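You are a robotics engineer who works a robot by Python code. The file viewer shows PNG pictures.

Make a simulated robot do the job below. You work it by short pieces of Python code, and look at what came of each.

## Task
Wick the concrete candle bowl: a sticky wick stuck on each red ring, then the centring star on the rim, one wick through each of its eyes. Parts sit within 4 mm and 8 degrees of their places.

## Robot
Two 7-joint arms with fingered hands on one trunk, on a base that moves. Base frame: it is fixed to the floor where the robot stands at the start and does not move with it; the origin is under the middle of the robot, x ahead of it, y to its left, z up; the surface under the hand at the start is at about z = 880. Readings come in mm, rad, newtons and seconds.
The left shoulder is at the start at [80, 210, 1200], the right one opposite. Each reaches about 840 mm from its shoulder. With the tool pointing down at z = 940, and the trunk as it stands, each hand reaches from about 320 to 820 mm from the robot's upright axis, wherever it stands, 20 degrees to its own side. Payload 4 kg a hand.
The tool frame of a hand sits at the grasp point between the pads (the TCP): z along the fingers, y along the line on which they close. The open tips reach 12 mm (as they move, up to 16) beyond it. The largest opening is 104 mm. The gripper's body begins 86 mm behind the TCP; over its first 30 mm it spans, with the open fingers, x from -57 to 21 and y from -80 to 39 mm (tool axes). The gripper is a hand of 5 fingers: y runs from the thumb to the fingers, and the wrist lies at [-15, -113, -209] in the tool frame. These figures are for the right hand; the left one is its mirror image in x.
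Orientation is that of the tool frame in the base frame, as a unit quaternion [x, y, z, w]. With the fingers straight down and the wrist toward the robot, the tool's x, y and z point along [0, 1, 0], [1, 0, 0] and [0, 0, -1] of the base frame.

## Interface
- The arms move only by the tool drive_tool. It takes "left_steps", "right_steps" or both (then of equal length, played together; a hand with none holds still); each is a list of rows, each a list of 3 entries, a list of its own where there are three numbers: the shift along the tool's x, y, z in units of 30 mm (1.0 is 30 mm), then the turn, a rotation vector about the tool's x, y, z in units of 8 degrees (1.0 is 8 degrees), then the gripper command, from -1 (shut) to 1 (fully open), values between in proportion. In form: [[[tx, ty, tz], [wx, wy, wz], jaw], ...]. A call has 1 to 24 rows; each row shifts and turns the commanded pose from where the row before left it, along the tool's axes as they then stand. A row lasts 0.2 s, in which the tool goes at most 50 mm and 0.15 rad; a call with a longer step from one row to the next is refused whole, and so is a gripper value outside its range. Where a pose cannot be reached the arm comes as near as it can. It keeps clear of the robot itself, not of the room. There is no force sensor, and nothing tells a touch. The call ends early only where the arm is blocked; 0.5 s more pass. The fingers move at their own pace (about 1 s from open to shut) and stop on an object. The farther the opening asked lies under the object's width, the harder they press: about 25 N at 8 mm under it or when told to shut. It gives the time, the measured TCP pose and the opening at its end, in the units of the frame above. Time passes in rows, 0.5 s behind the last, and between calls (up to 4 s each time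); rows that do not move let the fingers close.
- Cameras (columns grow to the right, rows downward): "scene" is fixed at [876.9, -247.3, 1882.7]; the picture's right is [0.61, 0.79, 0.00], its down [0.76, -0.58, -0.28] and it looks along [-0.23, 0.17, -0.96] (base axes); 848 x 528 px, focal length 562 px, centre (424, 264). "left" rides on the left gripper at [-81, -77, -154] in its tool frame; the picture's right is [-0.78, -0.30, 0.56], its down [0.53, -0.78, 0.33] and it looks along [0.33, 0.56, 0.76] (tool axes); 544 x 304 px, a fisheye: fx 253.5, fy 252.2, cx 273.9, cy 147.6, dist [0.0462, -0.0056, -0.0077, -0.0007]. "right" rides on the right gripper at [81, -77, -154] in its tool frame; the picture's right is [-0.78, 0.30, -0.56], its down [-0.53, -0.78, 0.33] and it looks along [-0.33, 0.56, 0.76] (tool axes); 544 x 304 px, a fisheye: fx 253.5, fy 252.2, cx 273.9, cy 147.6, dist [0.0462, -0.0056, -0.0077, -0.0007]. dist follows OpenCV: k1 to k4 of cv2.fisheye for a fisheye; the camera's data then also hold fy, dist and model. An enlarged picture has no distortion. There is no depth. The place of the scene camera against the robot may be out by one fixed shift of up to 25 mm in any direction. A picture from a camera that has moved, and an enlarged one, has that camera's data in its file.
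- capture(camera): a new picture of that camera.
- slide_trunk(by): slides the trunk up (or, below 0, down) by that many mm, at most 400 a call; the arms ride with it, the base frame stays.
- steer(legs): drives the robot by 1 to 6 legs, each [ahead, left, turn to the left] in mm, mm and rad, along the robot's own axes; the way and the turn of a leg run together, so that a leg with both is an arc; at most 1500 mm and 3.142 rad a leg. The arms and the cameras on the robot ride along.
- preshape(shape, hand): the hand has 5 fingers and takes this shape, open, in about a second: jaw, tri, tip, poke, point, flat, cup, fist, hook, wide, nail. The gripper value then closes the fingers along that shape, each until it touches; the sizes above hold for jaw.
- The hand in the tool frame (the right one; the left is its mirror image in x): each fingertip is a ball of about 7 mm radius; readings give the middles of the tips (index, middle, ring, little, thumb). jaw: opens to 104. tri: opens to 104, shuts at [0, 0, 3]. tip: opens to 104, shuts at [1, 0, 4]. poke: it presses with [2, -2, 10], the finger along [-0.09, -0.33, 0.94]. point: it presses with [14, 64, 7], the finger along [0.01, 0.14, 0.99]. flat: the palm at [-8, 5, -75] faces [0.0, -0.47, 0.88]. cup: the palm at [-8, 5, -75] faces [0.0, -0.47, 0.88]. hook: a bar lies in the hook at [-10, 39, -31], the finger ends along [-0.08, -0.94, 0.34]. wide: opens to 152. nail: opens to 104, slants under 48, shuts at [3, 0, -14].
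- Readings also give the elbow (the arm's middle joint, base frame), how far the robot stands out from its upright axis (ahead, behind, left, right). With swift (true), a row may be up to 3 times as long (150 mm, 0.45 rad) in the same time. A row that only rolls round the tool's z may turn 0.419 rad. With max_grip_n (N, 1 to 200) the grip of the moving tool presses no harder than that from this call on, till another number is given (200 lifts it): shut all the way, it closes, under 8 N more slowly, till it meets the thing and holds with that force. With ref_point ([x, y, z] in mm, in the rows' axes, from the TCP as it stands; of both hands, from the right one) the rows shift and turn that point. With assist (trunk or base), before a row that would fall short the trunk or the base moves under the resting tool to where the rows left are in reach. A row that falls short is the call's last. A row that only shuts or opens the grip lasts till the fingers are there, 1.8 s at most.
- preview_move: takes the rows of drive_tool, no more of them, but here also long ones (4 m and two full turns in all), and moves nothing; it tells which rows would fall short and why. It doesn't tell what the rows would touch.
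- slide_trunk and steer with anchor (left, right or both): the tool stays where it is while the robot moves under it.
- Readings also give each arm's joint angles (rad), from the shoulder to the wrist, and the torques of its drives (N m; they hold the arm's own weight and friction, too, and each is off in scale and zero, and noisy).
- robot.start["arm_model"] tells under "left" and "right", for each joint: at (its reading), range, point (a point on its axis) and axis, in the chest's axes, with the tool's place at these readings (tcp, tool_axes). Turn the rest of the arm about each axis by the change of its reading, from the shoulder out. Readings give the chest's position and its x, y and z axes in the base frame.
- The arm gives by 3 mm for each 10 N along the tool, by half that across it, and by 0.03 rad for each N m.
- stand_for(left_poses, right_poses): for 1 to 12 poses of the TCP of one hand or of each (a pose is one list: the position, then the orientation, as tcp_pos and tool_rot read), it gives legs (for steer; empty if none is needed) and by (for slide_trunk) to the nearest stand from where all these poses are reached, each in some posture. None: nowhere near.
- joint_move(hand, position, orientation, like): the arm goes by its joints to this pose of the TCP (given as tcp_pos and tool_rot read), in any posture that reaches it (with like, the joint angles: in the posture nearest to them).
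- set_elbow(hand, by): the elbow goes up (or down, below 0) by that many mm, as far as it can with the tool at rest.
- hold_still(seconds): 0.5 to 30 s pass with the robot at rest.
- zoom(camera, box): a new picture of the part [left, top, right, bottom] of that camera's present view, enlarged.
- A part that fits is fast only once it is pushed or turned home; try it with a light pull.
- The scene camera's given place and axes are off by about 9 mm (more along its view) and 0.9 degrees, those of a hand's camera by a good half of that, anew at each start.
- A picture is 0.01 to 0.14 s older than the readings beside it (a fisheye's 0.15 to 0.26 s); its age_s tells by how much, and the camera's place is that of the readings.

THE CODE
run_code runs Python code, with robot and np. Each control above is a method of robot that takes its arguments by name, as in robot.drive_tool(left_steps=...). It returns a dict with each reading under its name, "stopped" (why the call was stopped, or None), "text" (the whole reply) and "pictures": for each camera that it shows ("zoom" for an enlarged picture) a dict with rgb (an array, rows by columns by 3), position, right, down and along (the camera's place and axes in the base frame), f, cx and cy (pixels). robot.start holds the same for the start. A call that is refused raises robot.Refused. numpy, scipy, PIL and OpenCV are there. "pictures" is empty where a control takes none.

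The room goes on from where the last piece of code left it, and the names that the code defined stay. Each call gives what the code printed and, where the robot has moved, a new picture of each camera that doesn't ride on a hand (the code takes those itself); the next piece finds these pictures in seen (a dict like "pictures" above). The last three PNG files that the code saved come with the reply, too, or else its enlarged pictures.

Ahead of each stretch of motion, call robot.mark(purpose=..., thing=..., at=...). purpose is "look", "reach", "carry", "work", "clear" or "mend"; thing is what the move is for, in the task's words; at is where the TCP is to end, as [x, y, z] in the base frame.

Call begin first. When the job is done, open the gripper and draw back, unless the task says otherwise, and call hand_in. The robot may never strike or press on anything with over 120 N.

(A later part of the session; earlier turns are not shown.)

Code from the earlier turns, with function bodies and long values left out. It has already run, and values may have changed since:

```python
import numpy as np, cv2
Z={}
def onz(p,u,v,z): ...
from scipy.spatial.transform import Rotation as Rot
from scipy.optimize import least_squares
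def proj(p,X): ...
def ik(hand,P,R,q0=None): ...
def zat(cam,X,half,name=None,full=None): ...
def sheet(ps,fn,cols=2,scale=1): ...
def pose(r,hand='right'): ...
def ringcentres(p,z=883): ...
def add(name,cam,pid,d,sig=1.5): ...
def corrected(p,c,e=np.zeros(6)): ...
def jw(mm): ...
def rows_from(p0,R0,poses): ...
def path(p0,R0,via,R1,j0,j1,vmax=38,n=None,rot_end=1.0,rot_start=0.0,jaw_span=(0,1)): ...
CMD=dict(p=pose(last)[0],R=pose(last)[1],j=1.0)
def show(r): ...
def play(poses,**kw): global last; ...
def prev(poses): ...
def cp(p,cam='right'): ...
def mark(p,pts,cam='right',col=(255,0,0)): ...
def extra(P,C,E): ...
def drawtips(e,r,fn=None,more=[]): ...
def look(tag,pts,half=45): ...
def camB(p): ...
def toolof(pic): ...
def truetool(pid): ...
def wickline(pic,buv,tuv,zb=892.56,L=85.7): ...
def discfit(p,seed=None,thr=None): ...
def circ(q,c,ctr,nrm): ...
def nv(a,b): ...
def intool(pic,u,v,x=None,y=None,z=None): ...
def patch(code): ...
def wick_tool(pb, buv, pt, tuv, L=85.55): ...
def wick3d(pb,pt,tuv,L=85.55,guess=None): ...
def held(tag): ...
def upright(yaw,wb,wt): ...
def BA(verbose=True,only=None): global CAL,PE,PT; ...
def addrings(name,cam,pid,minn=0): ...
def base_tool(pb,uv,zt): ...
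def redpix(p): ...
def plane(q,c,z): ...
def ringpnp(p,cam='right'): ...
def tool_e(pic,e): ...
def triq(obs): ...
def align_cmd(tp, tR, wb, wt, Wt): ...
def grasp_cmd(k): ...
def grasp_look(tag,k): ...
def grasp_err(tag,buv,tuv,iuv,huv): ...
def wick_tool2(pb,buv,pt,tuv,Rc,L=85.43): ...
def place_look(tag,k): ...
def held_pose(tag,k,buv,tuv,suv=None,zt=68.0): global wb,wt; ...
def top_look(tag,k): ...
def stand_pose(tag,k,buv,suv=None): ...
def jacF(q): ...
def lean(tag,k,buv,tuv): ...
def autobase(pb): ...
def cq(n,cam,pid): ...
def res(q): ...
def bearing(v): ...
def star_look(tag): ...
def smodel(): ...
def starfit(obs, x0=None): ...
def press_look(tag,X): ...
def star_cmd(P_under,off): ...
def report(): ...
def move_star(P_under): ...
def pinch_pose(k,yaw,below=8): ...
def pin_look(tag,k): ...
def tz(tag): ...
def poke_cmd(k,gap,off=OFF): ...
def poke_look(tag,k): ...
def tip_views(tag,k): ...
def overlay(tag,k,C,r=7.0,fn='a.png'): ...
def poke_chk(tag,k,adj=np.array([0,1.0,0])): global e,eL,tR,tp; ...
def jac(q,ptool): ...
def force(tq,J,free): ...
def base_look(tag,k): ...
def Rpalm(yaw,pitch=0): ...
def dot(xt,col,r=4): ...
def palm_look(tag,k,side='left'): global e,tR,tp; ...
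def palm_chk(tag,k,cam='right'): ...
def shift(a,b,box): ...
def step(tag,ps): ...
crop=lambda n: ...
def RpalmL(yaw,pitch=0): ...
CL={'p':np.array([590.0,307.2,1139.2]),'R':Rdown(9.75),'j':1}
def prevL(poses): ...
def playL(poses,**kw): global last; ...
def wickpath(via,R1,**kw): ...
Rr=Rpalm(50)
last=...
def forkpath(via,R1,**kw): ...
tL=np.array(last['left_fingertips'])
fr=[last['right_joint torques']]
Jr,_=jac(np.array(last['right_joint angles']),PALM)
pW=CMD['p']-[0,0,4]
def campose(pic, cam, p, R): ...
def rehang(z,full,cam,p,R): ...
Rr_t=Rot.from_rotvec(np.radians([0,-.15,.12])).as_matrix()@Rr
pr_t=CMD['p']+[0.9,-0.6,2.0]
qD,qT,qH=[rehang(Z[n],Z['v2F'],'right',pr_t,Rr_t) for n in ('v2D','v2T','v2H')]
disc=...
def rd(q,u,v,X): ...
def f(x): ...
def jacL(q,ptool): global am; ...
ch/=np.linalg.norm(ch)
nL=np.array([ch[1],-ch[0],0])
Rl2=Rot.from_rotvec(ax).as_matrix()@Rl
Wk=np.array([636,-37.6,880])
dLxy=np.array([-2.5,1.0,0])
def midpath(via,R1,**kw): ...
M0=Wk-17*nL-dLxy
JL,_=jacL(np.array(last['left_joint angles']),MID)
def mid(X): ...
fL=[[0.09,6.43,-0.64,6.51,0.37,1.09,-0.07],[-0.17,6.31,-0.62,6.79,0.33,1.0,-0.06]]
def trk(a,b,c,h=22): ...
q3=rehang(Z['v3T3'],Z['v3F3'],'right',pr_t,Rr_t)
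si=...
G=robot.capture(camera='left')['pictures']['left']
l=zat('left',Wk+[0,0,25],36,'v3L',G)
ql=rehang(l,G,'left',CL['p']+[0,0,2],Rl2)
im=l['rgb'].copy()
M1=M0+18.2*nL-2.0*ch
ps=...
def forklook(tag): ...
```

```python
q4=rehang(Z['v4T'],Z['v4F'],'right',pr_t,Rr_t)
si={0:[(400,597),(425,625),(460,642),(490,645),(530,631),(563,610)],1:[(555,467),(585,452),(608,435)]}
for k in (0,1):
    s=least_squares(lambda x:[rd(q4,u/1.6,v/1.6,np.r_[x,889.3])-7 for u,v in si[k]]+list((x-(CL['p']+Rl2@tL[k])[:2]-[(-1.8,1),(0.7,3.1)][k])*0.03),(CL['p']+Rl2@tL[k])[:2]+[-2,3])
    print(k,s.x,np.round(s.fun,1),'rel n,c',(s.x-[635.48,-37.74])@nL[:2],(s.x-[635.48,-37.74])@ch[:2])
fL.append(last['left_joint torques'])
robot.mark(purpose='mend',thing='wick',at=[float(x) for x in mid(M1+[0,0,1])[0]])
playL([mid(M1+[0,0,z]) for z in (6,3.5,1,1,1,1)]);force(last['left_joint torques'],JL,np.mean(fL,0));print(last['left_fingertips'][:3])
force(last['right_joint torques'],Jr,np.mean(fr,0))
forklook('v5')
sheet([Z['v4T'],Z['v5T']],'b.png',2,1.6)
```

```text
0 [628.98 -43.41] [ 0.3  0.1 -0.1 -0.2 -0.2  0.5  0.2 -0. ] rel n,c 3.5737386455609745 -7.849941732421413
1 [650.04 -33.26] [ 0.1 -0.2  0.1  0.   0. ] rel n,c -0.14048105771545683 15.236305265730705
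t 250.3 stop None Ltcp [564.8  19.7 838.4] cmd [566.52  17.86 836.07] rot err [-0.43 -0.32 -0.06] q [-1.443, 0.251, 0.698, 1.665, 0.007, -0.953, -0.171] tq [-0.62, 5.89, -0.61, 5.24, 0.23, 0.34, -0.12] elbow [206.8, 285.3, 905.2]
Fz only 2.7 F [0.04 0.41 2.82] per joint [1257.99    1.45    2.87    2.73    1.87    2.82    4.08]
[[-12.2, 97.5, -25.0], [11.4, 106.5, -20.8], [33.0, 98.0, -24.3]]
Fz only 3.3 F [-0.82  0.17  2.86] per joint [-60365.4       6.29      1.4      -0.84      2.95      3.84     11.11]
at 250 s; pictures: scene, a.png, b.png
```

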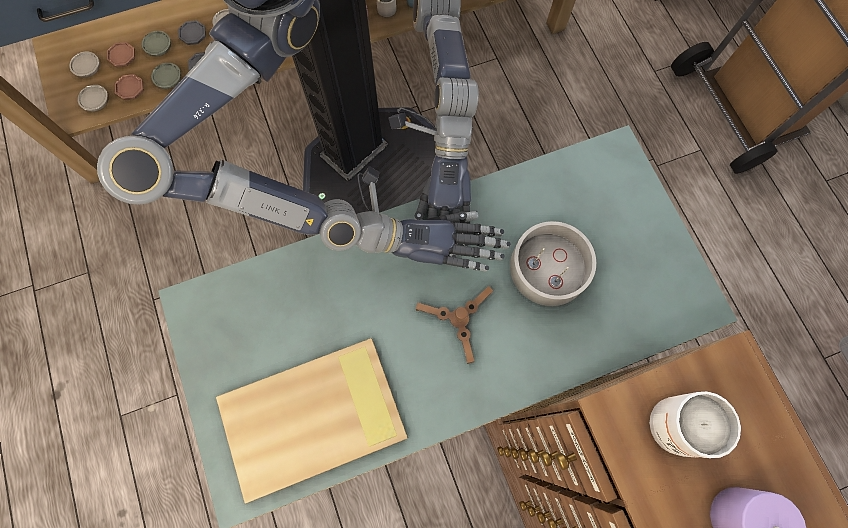

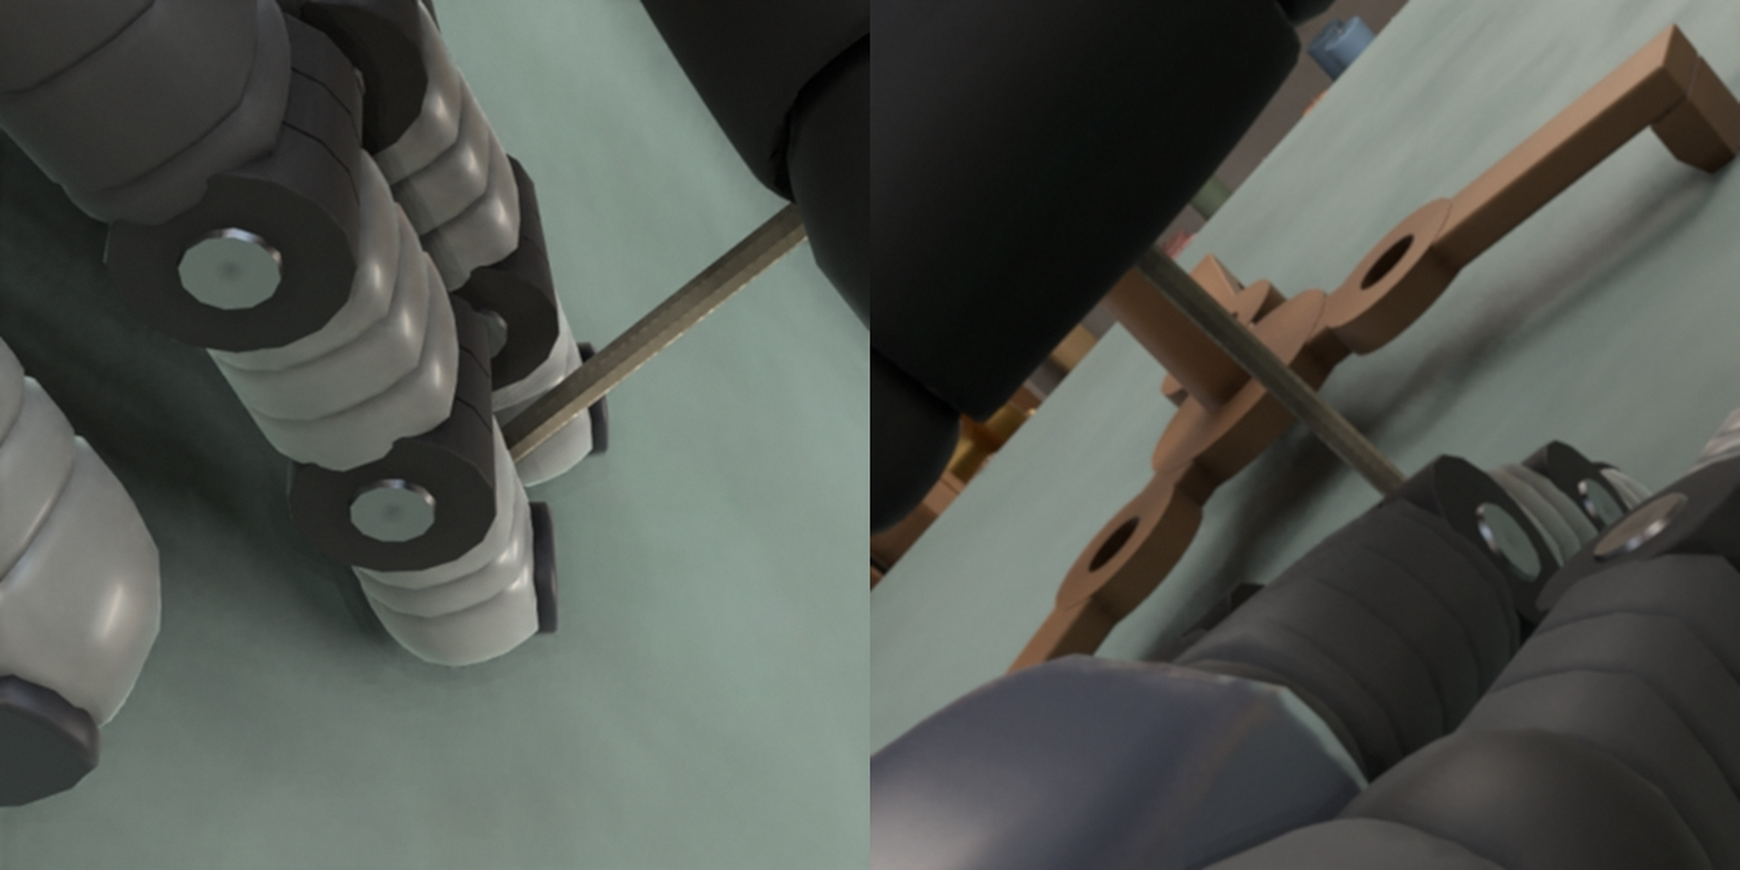

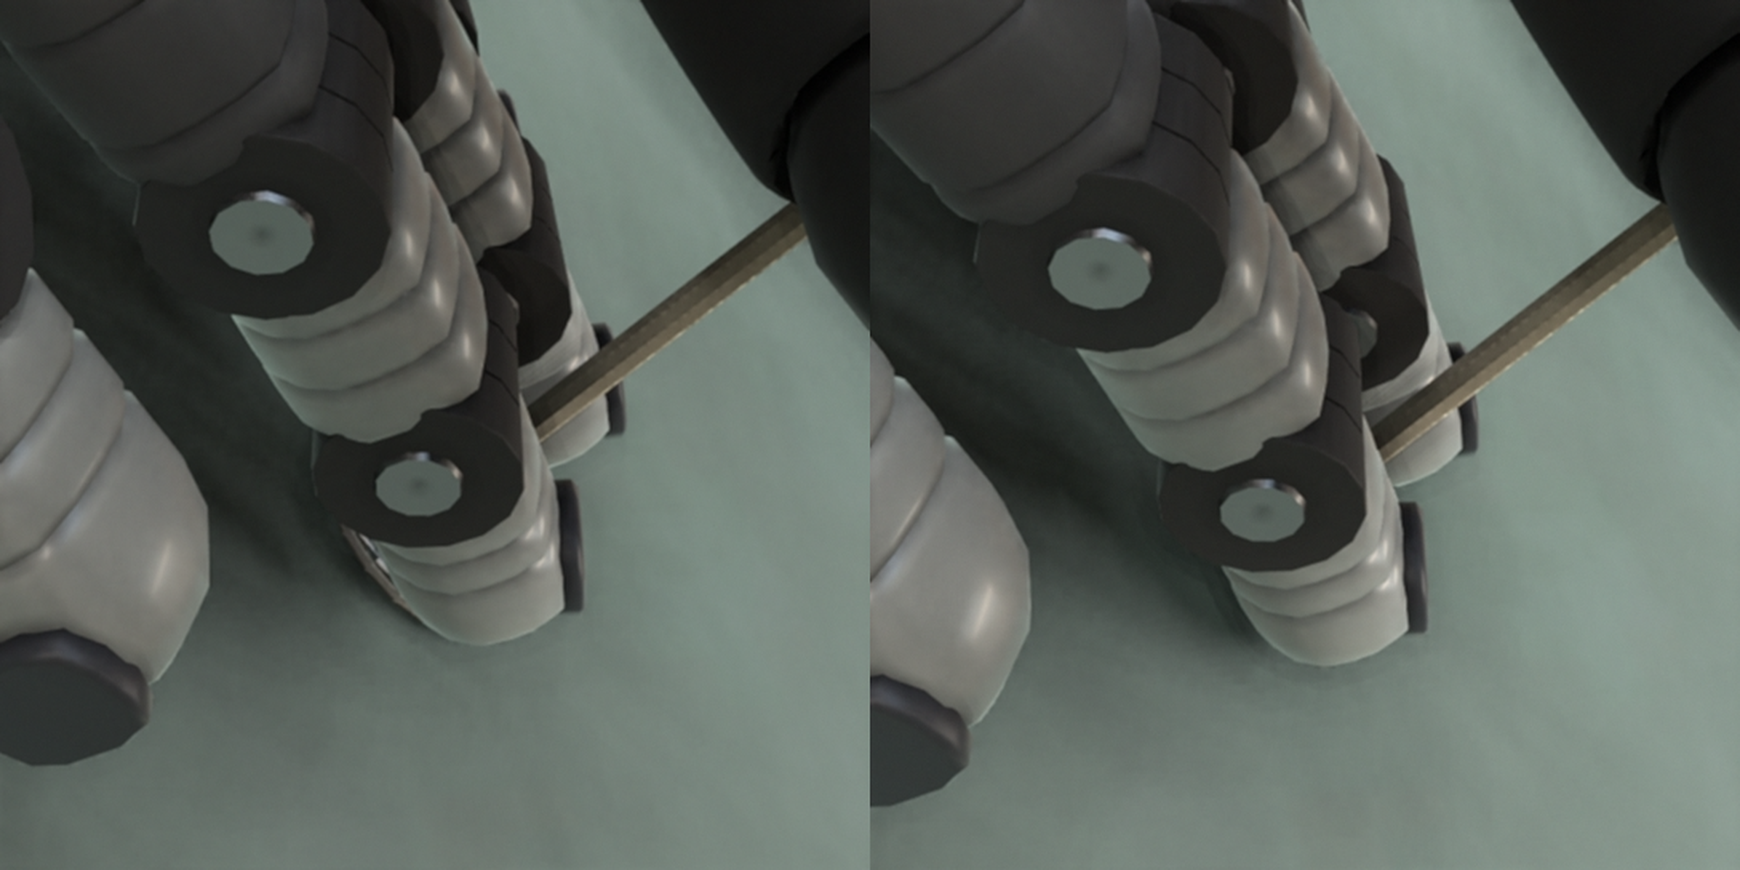

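```python
playL([mid(M1+[0,0,z]) for z in (-1,-3,-3,-3)]);force(last['left_joint torques'],JL,np.mean(fL,0));print(last['left_fingertips'][:3])
forklook('v6')
robot.mark(purpose='mend',thing='wick',at=[float(x) for x in pW+[0,0,20]])
def lift(tag,zs):
    play([(np.r_[pW[:2],z],Rr,1) for z in zs]+[(np.r_[pW[:2],zs[-1]],Rr,1)]*2)
    print('R',end=' ');force(last['right_joint torques'],Jr,np.mean(fr,0));print('L',end=' ');force(last['left_joint torques'],JL,np.mean(fL,0));forklook(tag)
lift('v7',[881.5,883.5,885.5])
sheet([Z['v6T'],Z['v7T'],Z['v6L'],Z['v7L']],'b.png',2,1.3)
```

```text
t 251.6 stop None Ltcp [563.7  18.6 836.7] cmd [566.52  17.86 832.07] rot err [-0.92 -0.93 -0.  ] q [-1.445, 0.243, 0.696, 1.665, 0.014, -0.932, -0.169] tq [-0.58, 3.25, -0.53, 4.09, 0.1, -0.4, -0.16] elbow [206.2, 286.8, 902.7]
Fz only 5.7 F [ 1.73 -0.95  4.78] per joint [1168.66    7.      4.1     4.93    3.95    5.81    7.84]
[[-11.9, 96.2, -24.0], [11.0, 106.6, -20.5], [33.0, 98.0, -24.3]]
t 253.0 stop None tcp [643.8   1.2 882.7] cmd [642.47   1.94 885.5 ] rot err deg [ 0.28 -0.21 -0.04] open 0.0
 tips [13.2, 95.6, -24.1] [40.5, 56.0, -46.8] q [1.429, 1.389, -2.192, 1.854, 0.328, 0.138, 0.794] tq [0.98, 6.67, 3.84, 3.19, 0.03, 1.57, 0.05]
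R Fz only -3.9 F [ 2.48  1.11 -3.93] per joint [-92756.59      4.44     -2.26     -4.24     -0.74     -4.36     -3.7 ]
L Fz only 5.5 F [-0.53  1.69  6.15] per joint [1369.65    5.02   -3.59    6.19    2.99    5.61   11.6 ]
at 253 s; pictures: scene, a.png, b.png
```

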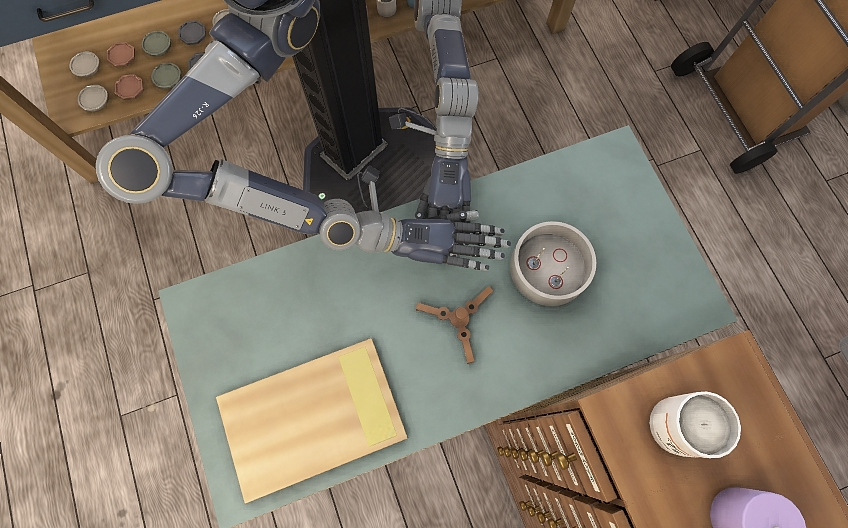

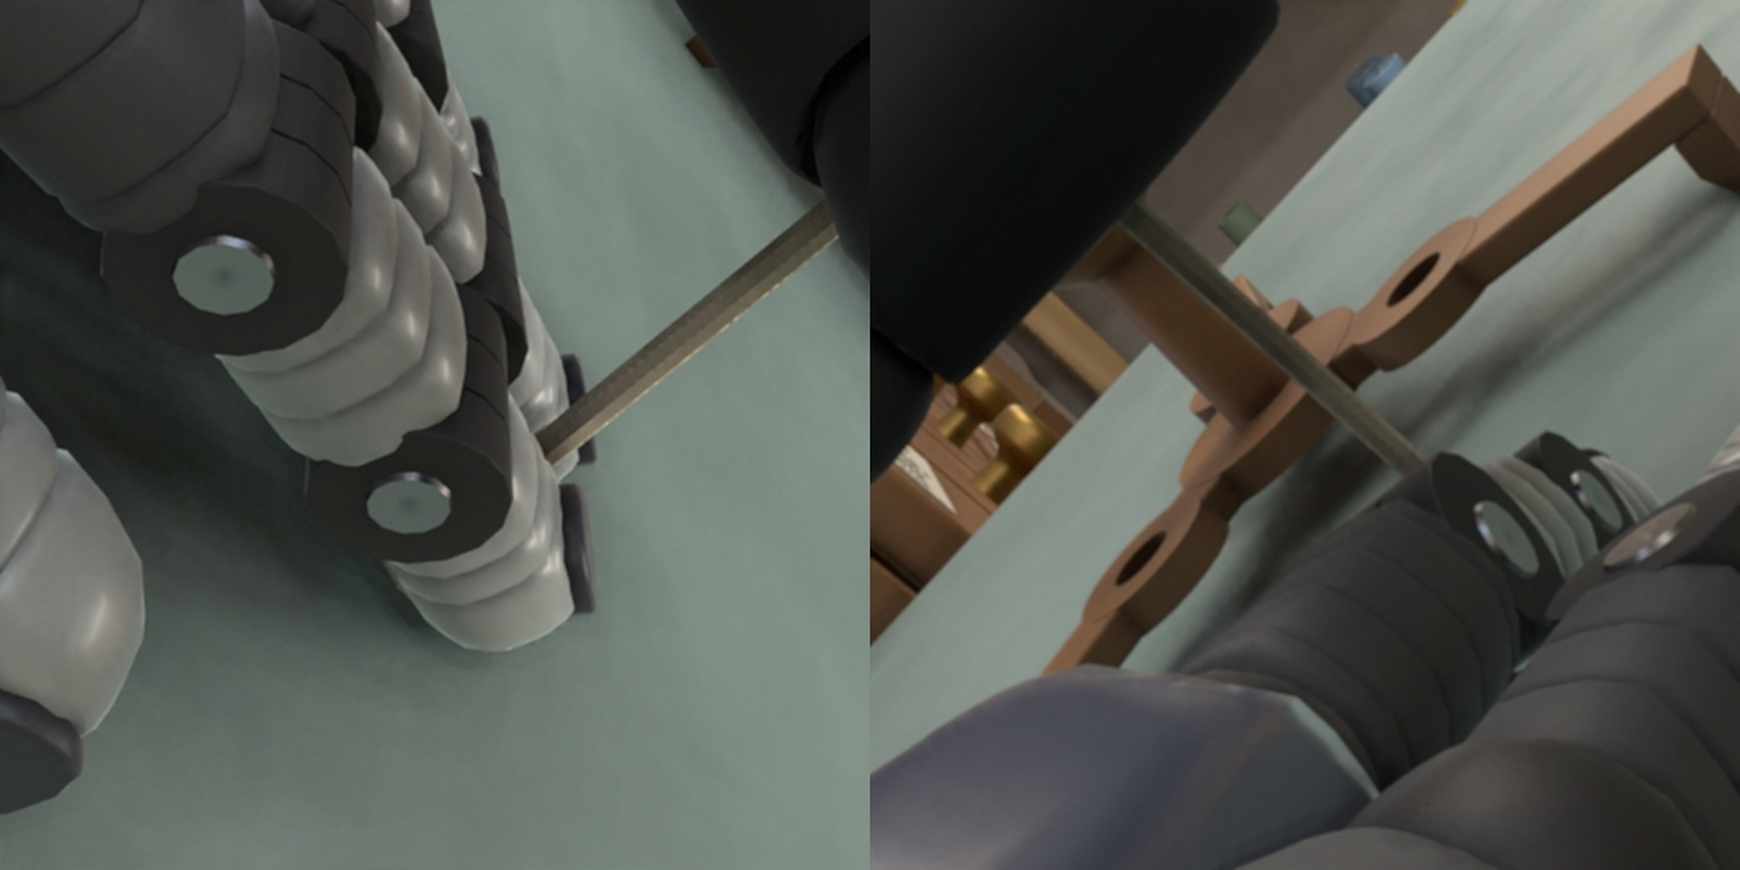

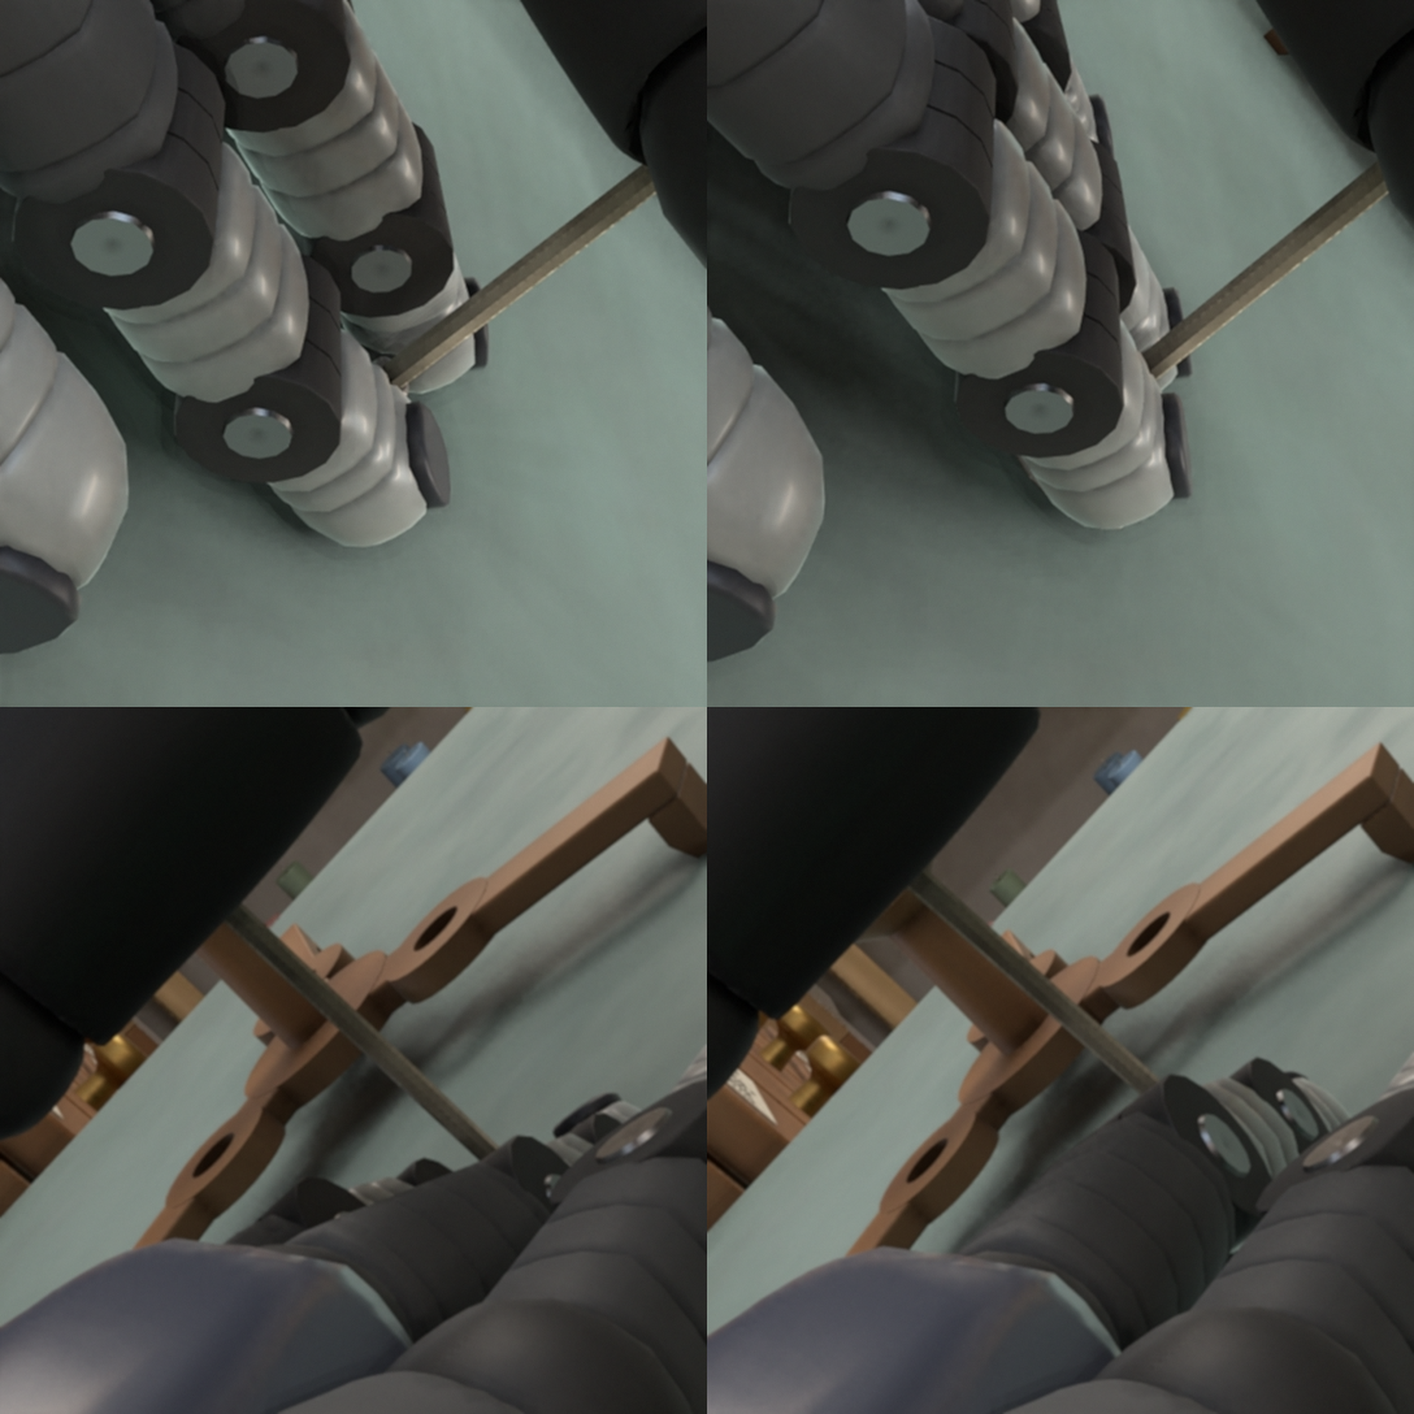

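```python
print(last['left_fingertips'], last['left_tcp_pos'], np.degrees(Rot.from_matrix(pose(last,'left')[1]@Rl2.T).as_rotvec()))
def fixlook(tag):
    a=robot.zoom(camera='right',box=[225,175,325,275])['pictures']['zoom'];Z[tag+'X']=a
    b=robot.zoom(camera='left',box=[175,35,275,135])['pictures']['zoom'];Z[tag+'Y']=b
    return a,b
a,b=fixlook('v8')
sheet([a,b],'a.png',2,1.6)
ims=[]
for n in ('v4','v5','v6','v7'):
    ims.append(cv2.resize(Z[n+'F']['rgb'][130:290,150:350],None,fx=4,fy=4,interpolation=cv2.INTER_CUBIC))
sheet(ims,'b.png',2,1)
```

```text
[[-12.2, 98.4, -27.0], [9.8, 105.6, -19.4], [31.8, 98.0, -23.8], [53.8, 73.3, -33.6], [-39.8, 56.4, -46.3]] [564.1, 19.0, 836.7] [-0.97 -0.81  0.09]
at 253 s; pictures: a.png, b.png
```

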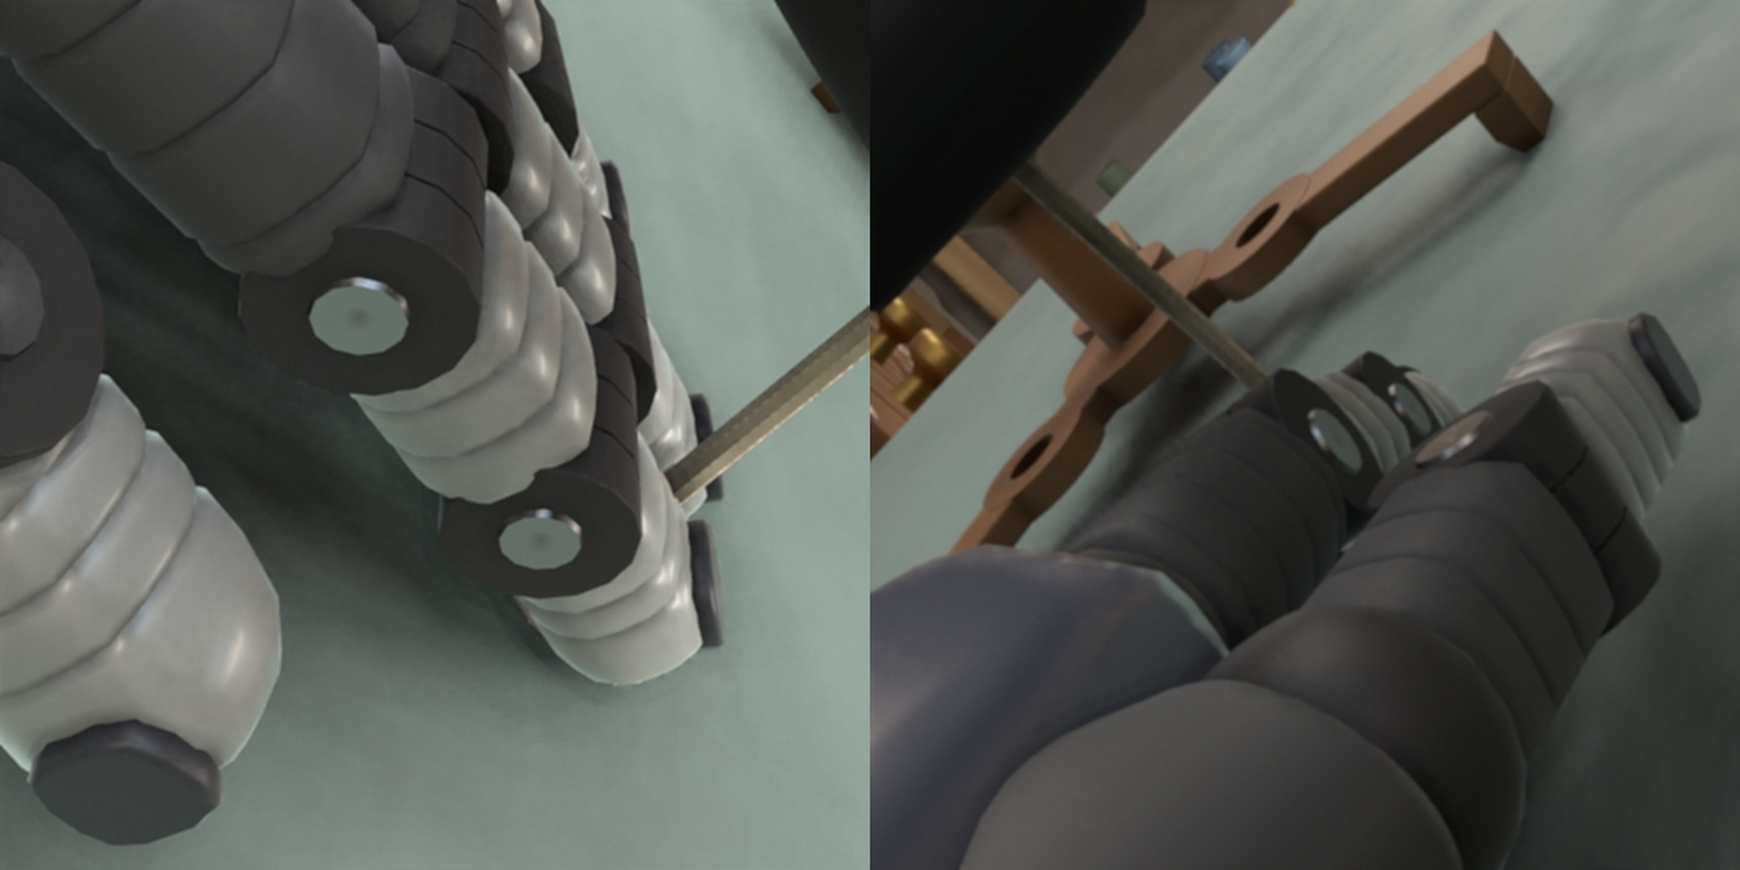

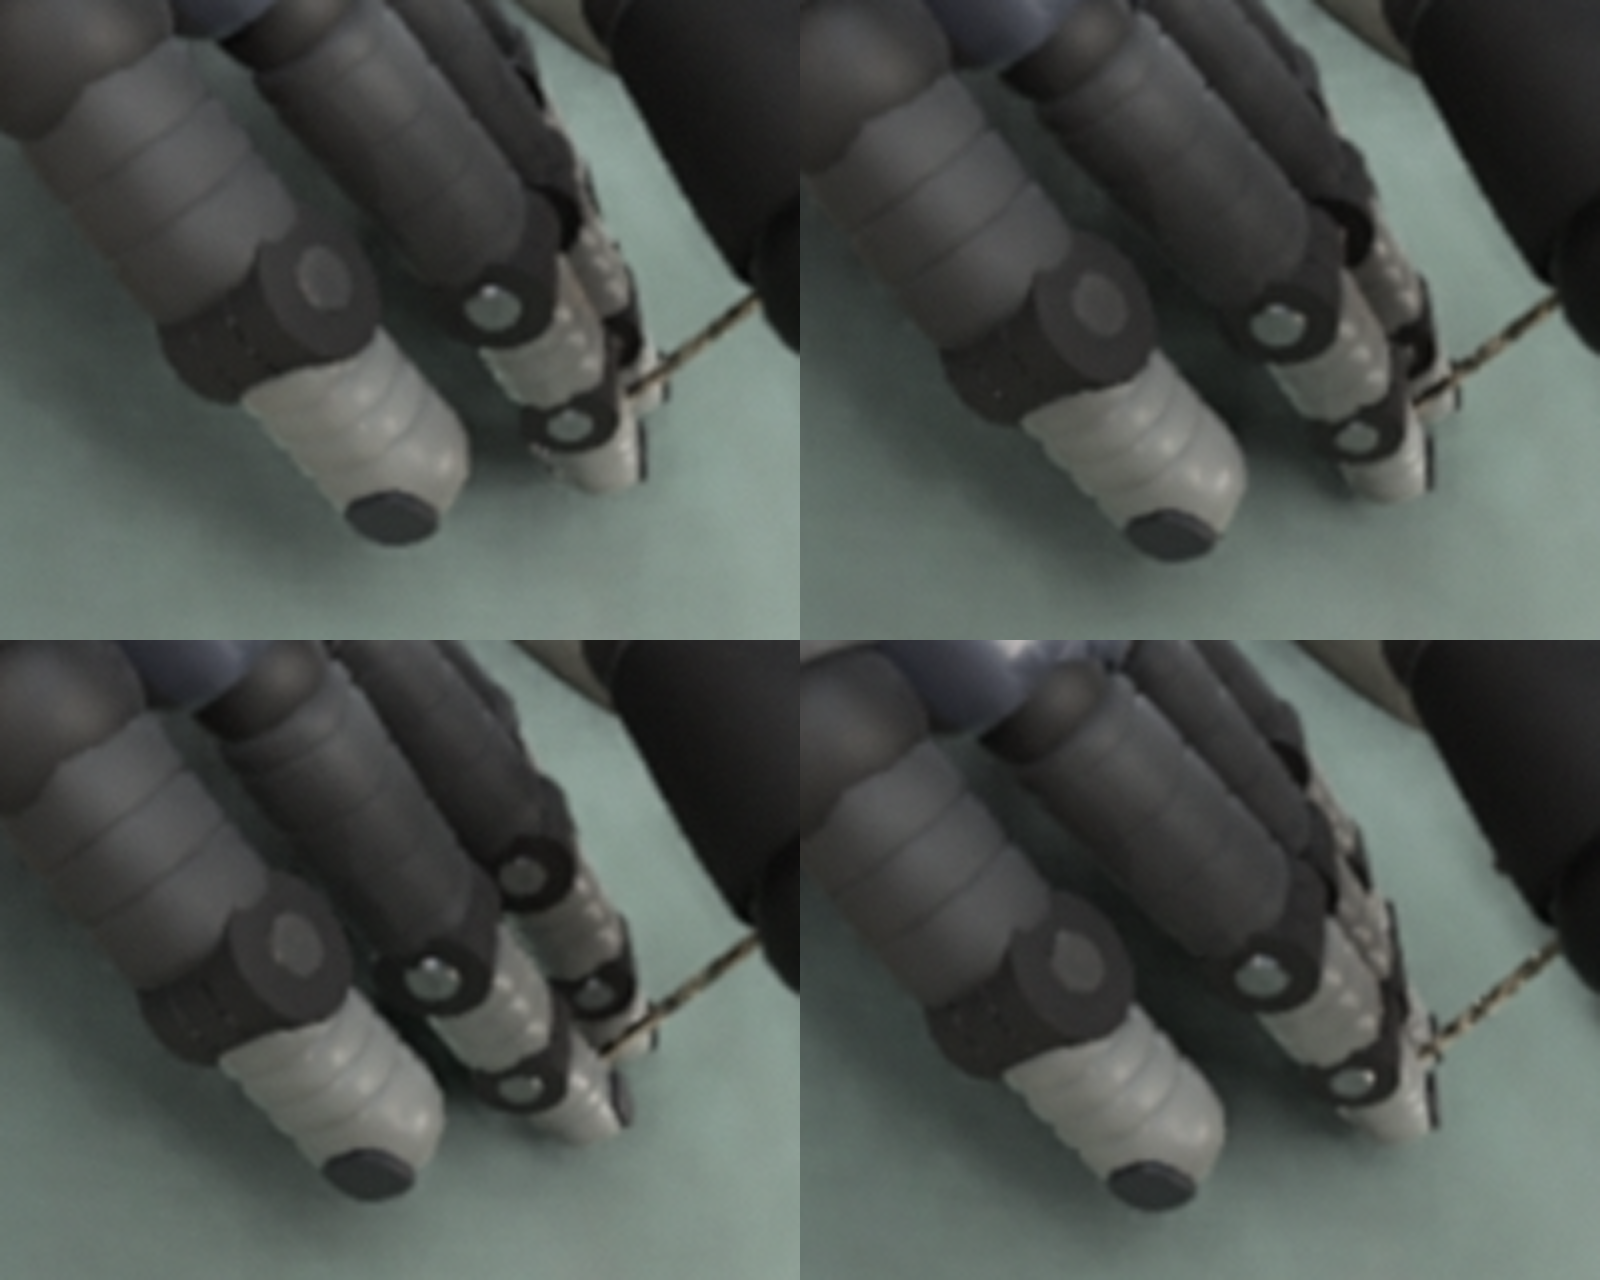

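```python
def rep(tag):
    print('R',end=' ');force(last['right_joint torques'],Jr,np.mean(fr,0));print('L',end=' ');force(last['left_joint torques'],JL,np.mean(fL,0));print(last['left_fingertips'][:3],last['right_tcp_pos'])
    a,b=fixlook(tag);sheet([a,b],'a.png',2,1.6)
robot.mark(purpose='mend',thing='wick',at=[float(x) for x in mid(M1+[0,0,-11])[0]])
playL([mid(M1+[0,0,z]) for z in (-5,-7,-9,-11,-11,-11,-11,-11)]);rep('v9')
```

```text
t 255.0 stop None Ltcp [566.1  17.7 833.8] cmd [566.52  17.86 824.07] rot err [-2.04 -1.82  0.08] q [-1.45, 0.222, 0.695, 1.658, 0.023, -0.881, -0.159] tq [-0.58, 0.6, -0.86, 0.2, -0.1, -1.78, -0.22] elbow [205.5, 294.5, 905.2]
R Fz only -8.5 F [ 2.85  0.38 -7.72] per joint [-14723.27     -1.23     -5.06     -7.37     -4.42     -9.33     18.52]
L Fz only 11.2 F [-0.53  2.13 12.04] per joint [1168.66   12.57   -0.97   12.37    7.15   11.4    13.48]
[[-11.9, 96.6, -26.5], [10.9, 105.2, -18.8], [33.1, 97.9, -23.5]] [643.5, 1.8, 881.7]
at 255 s; pictures: scene, a.png
```

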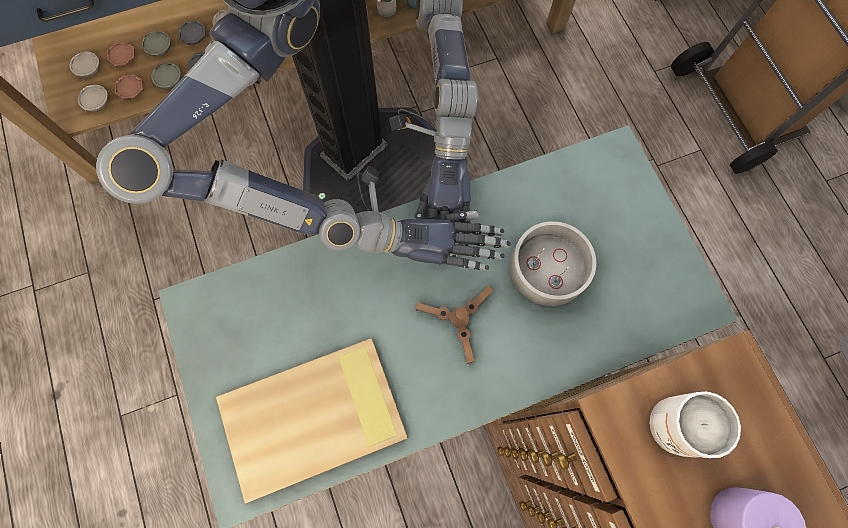

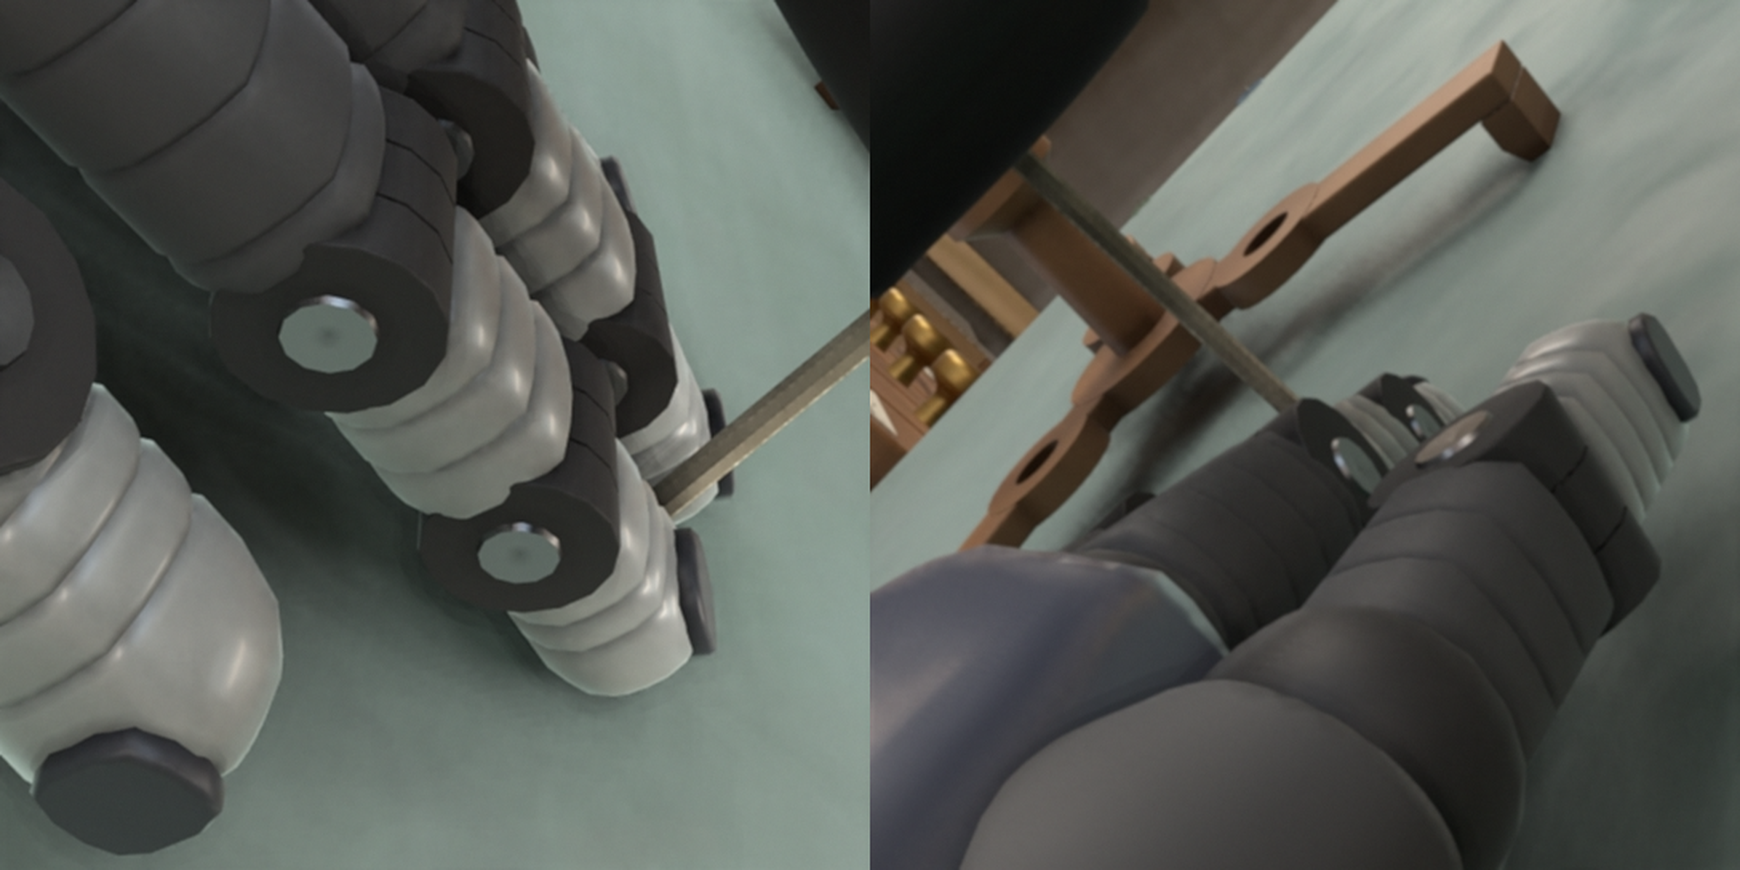

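```python
def playLR(pl,pr,**kw):
    global last
    last=robot.drive_tool(left_steps=rows_from(CL['p'],CL['R'],pl),right_steps=rows_from(CMD['p'],CMD['R'],pr),**kw)
    CL.update(p=np.array(pl[-1][0],float),R=pl[-1][1],j=pl[-1][2]);CMD.update(p=np.array(pr[-1][0],float),R=pr[-1][1],j=pr[-1][2])
    p,R=pose(last,'left');print('t',last['time_s'],'stop',last['stopped'],'Ltcp',p,'rot vs Rl2',np.degrees(Rot.from_matrix(R@Rl2.T).as_rotvec()));return last
L9=CL['p'].copy();R9=CMD['p'].copy()
def load(dF,extra=0):
    return (L9-[0,0,0.87*dF],Rot.from_rotvec(np.radians([0.18*dF,0.16*dF,0])).as_matrix()@Rl2,1),(R9+[0,0,0.4*dF+extra],Rr,1)
def ramp(fs):
    a=[load(*np.atleast_1d(f)) for f in fs];playLR([x[0] for x in a],[x[1] for x in a])
ramp([1.5,3,4.2,5,5,5,5]);rep('v10')
```

```text
t 256.9 stop None Ltcp [566.8  16.2 834.6] rot vs Rl2 [-1.64 -1.86  0.33]
R Fz only -13.9 F [  3.47   0.53 -13.08] per joint [-29446.54     -2.34     -9.83     -9.55     -8.84    -15.08    -18.52]
L Fz only 15.8 F [-0.22  2.45 16.59] per joint [789.03  16.71   6.86  17.28  10.2   16.05  32.29]
[[-11.9, 96.6, -26.5], [11.0, 107.0, -20.1], [32.8, 98.6, -25.4]] [644.6, 1.3, 884.8]
at 257 s; pictures: scene, a.png
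```

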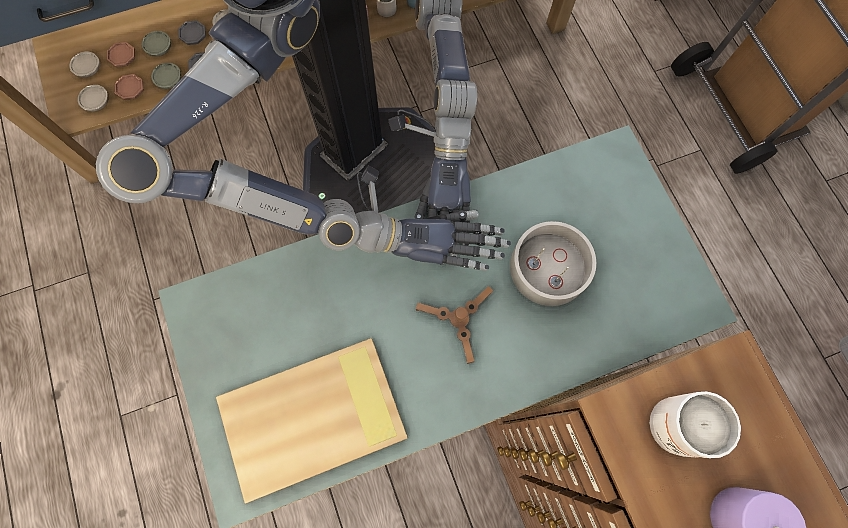

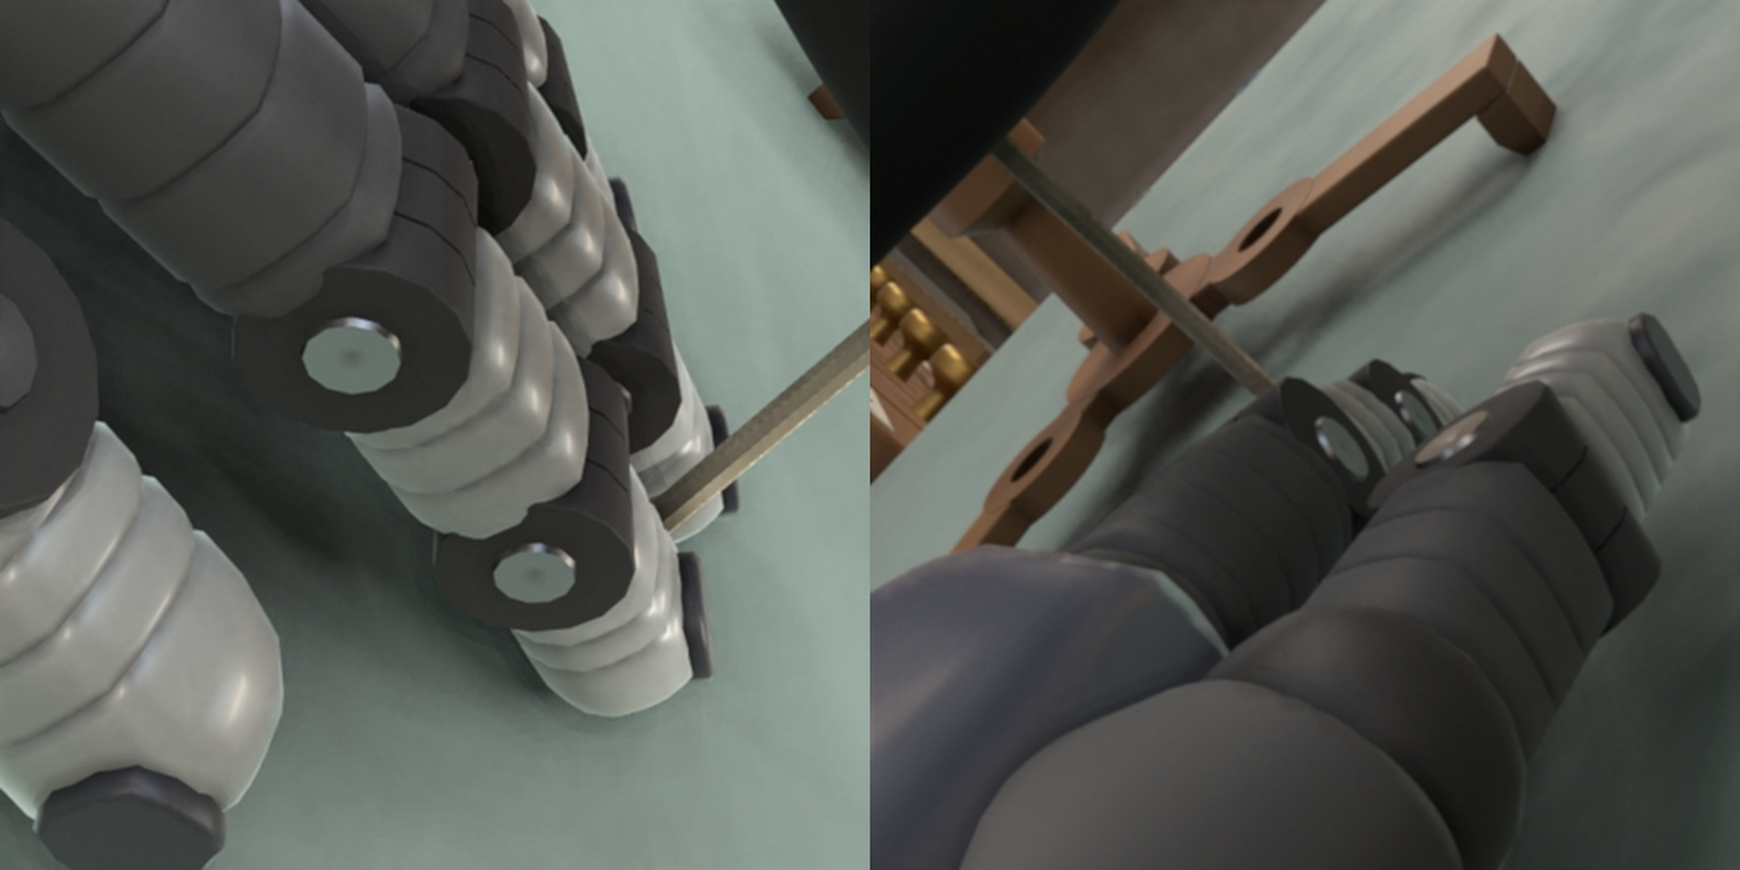

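```python
ramp([6.5,8,9.2,10,10,10,10]);rep('v11')
```

```text
t 259.5 stop None Ltcp [567.7  15.5 834.1] rot vs Rl2 [-1.74 -1.92  0.22]
R Fz only 2.0 F [0.3  1.06 1.22] per joint [-106007.53       3.45      -0.11      -0.28       8.1        2.44     -18.52]
L Fz only 22.1 F [ 0.16  3.33 22.92] per joint [2285.22   21.75    8.86   23.7    12.92   22.56   28.53]
[[-12.8, 94.3, -24.1], [10.8, 105.8, -20.8], [32.5, 98.2, -24.3]] [644.3, 0.5, 889.3]
at 260 s; pictures: scene, a.png
```

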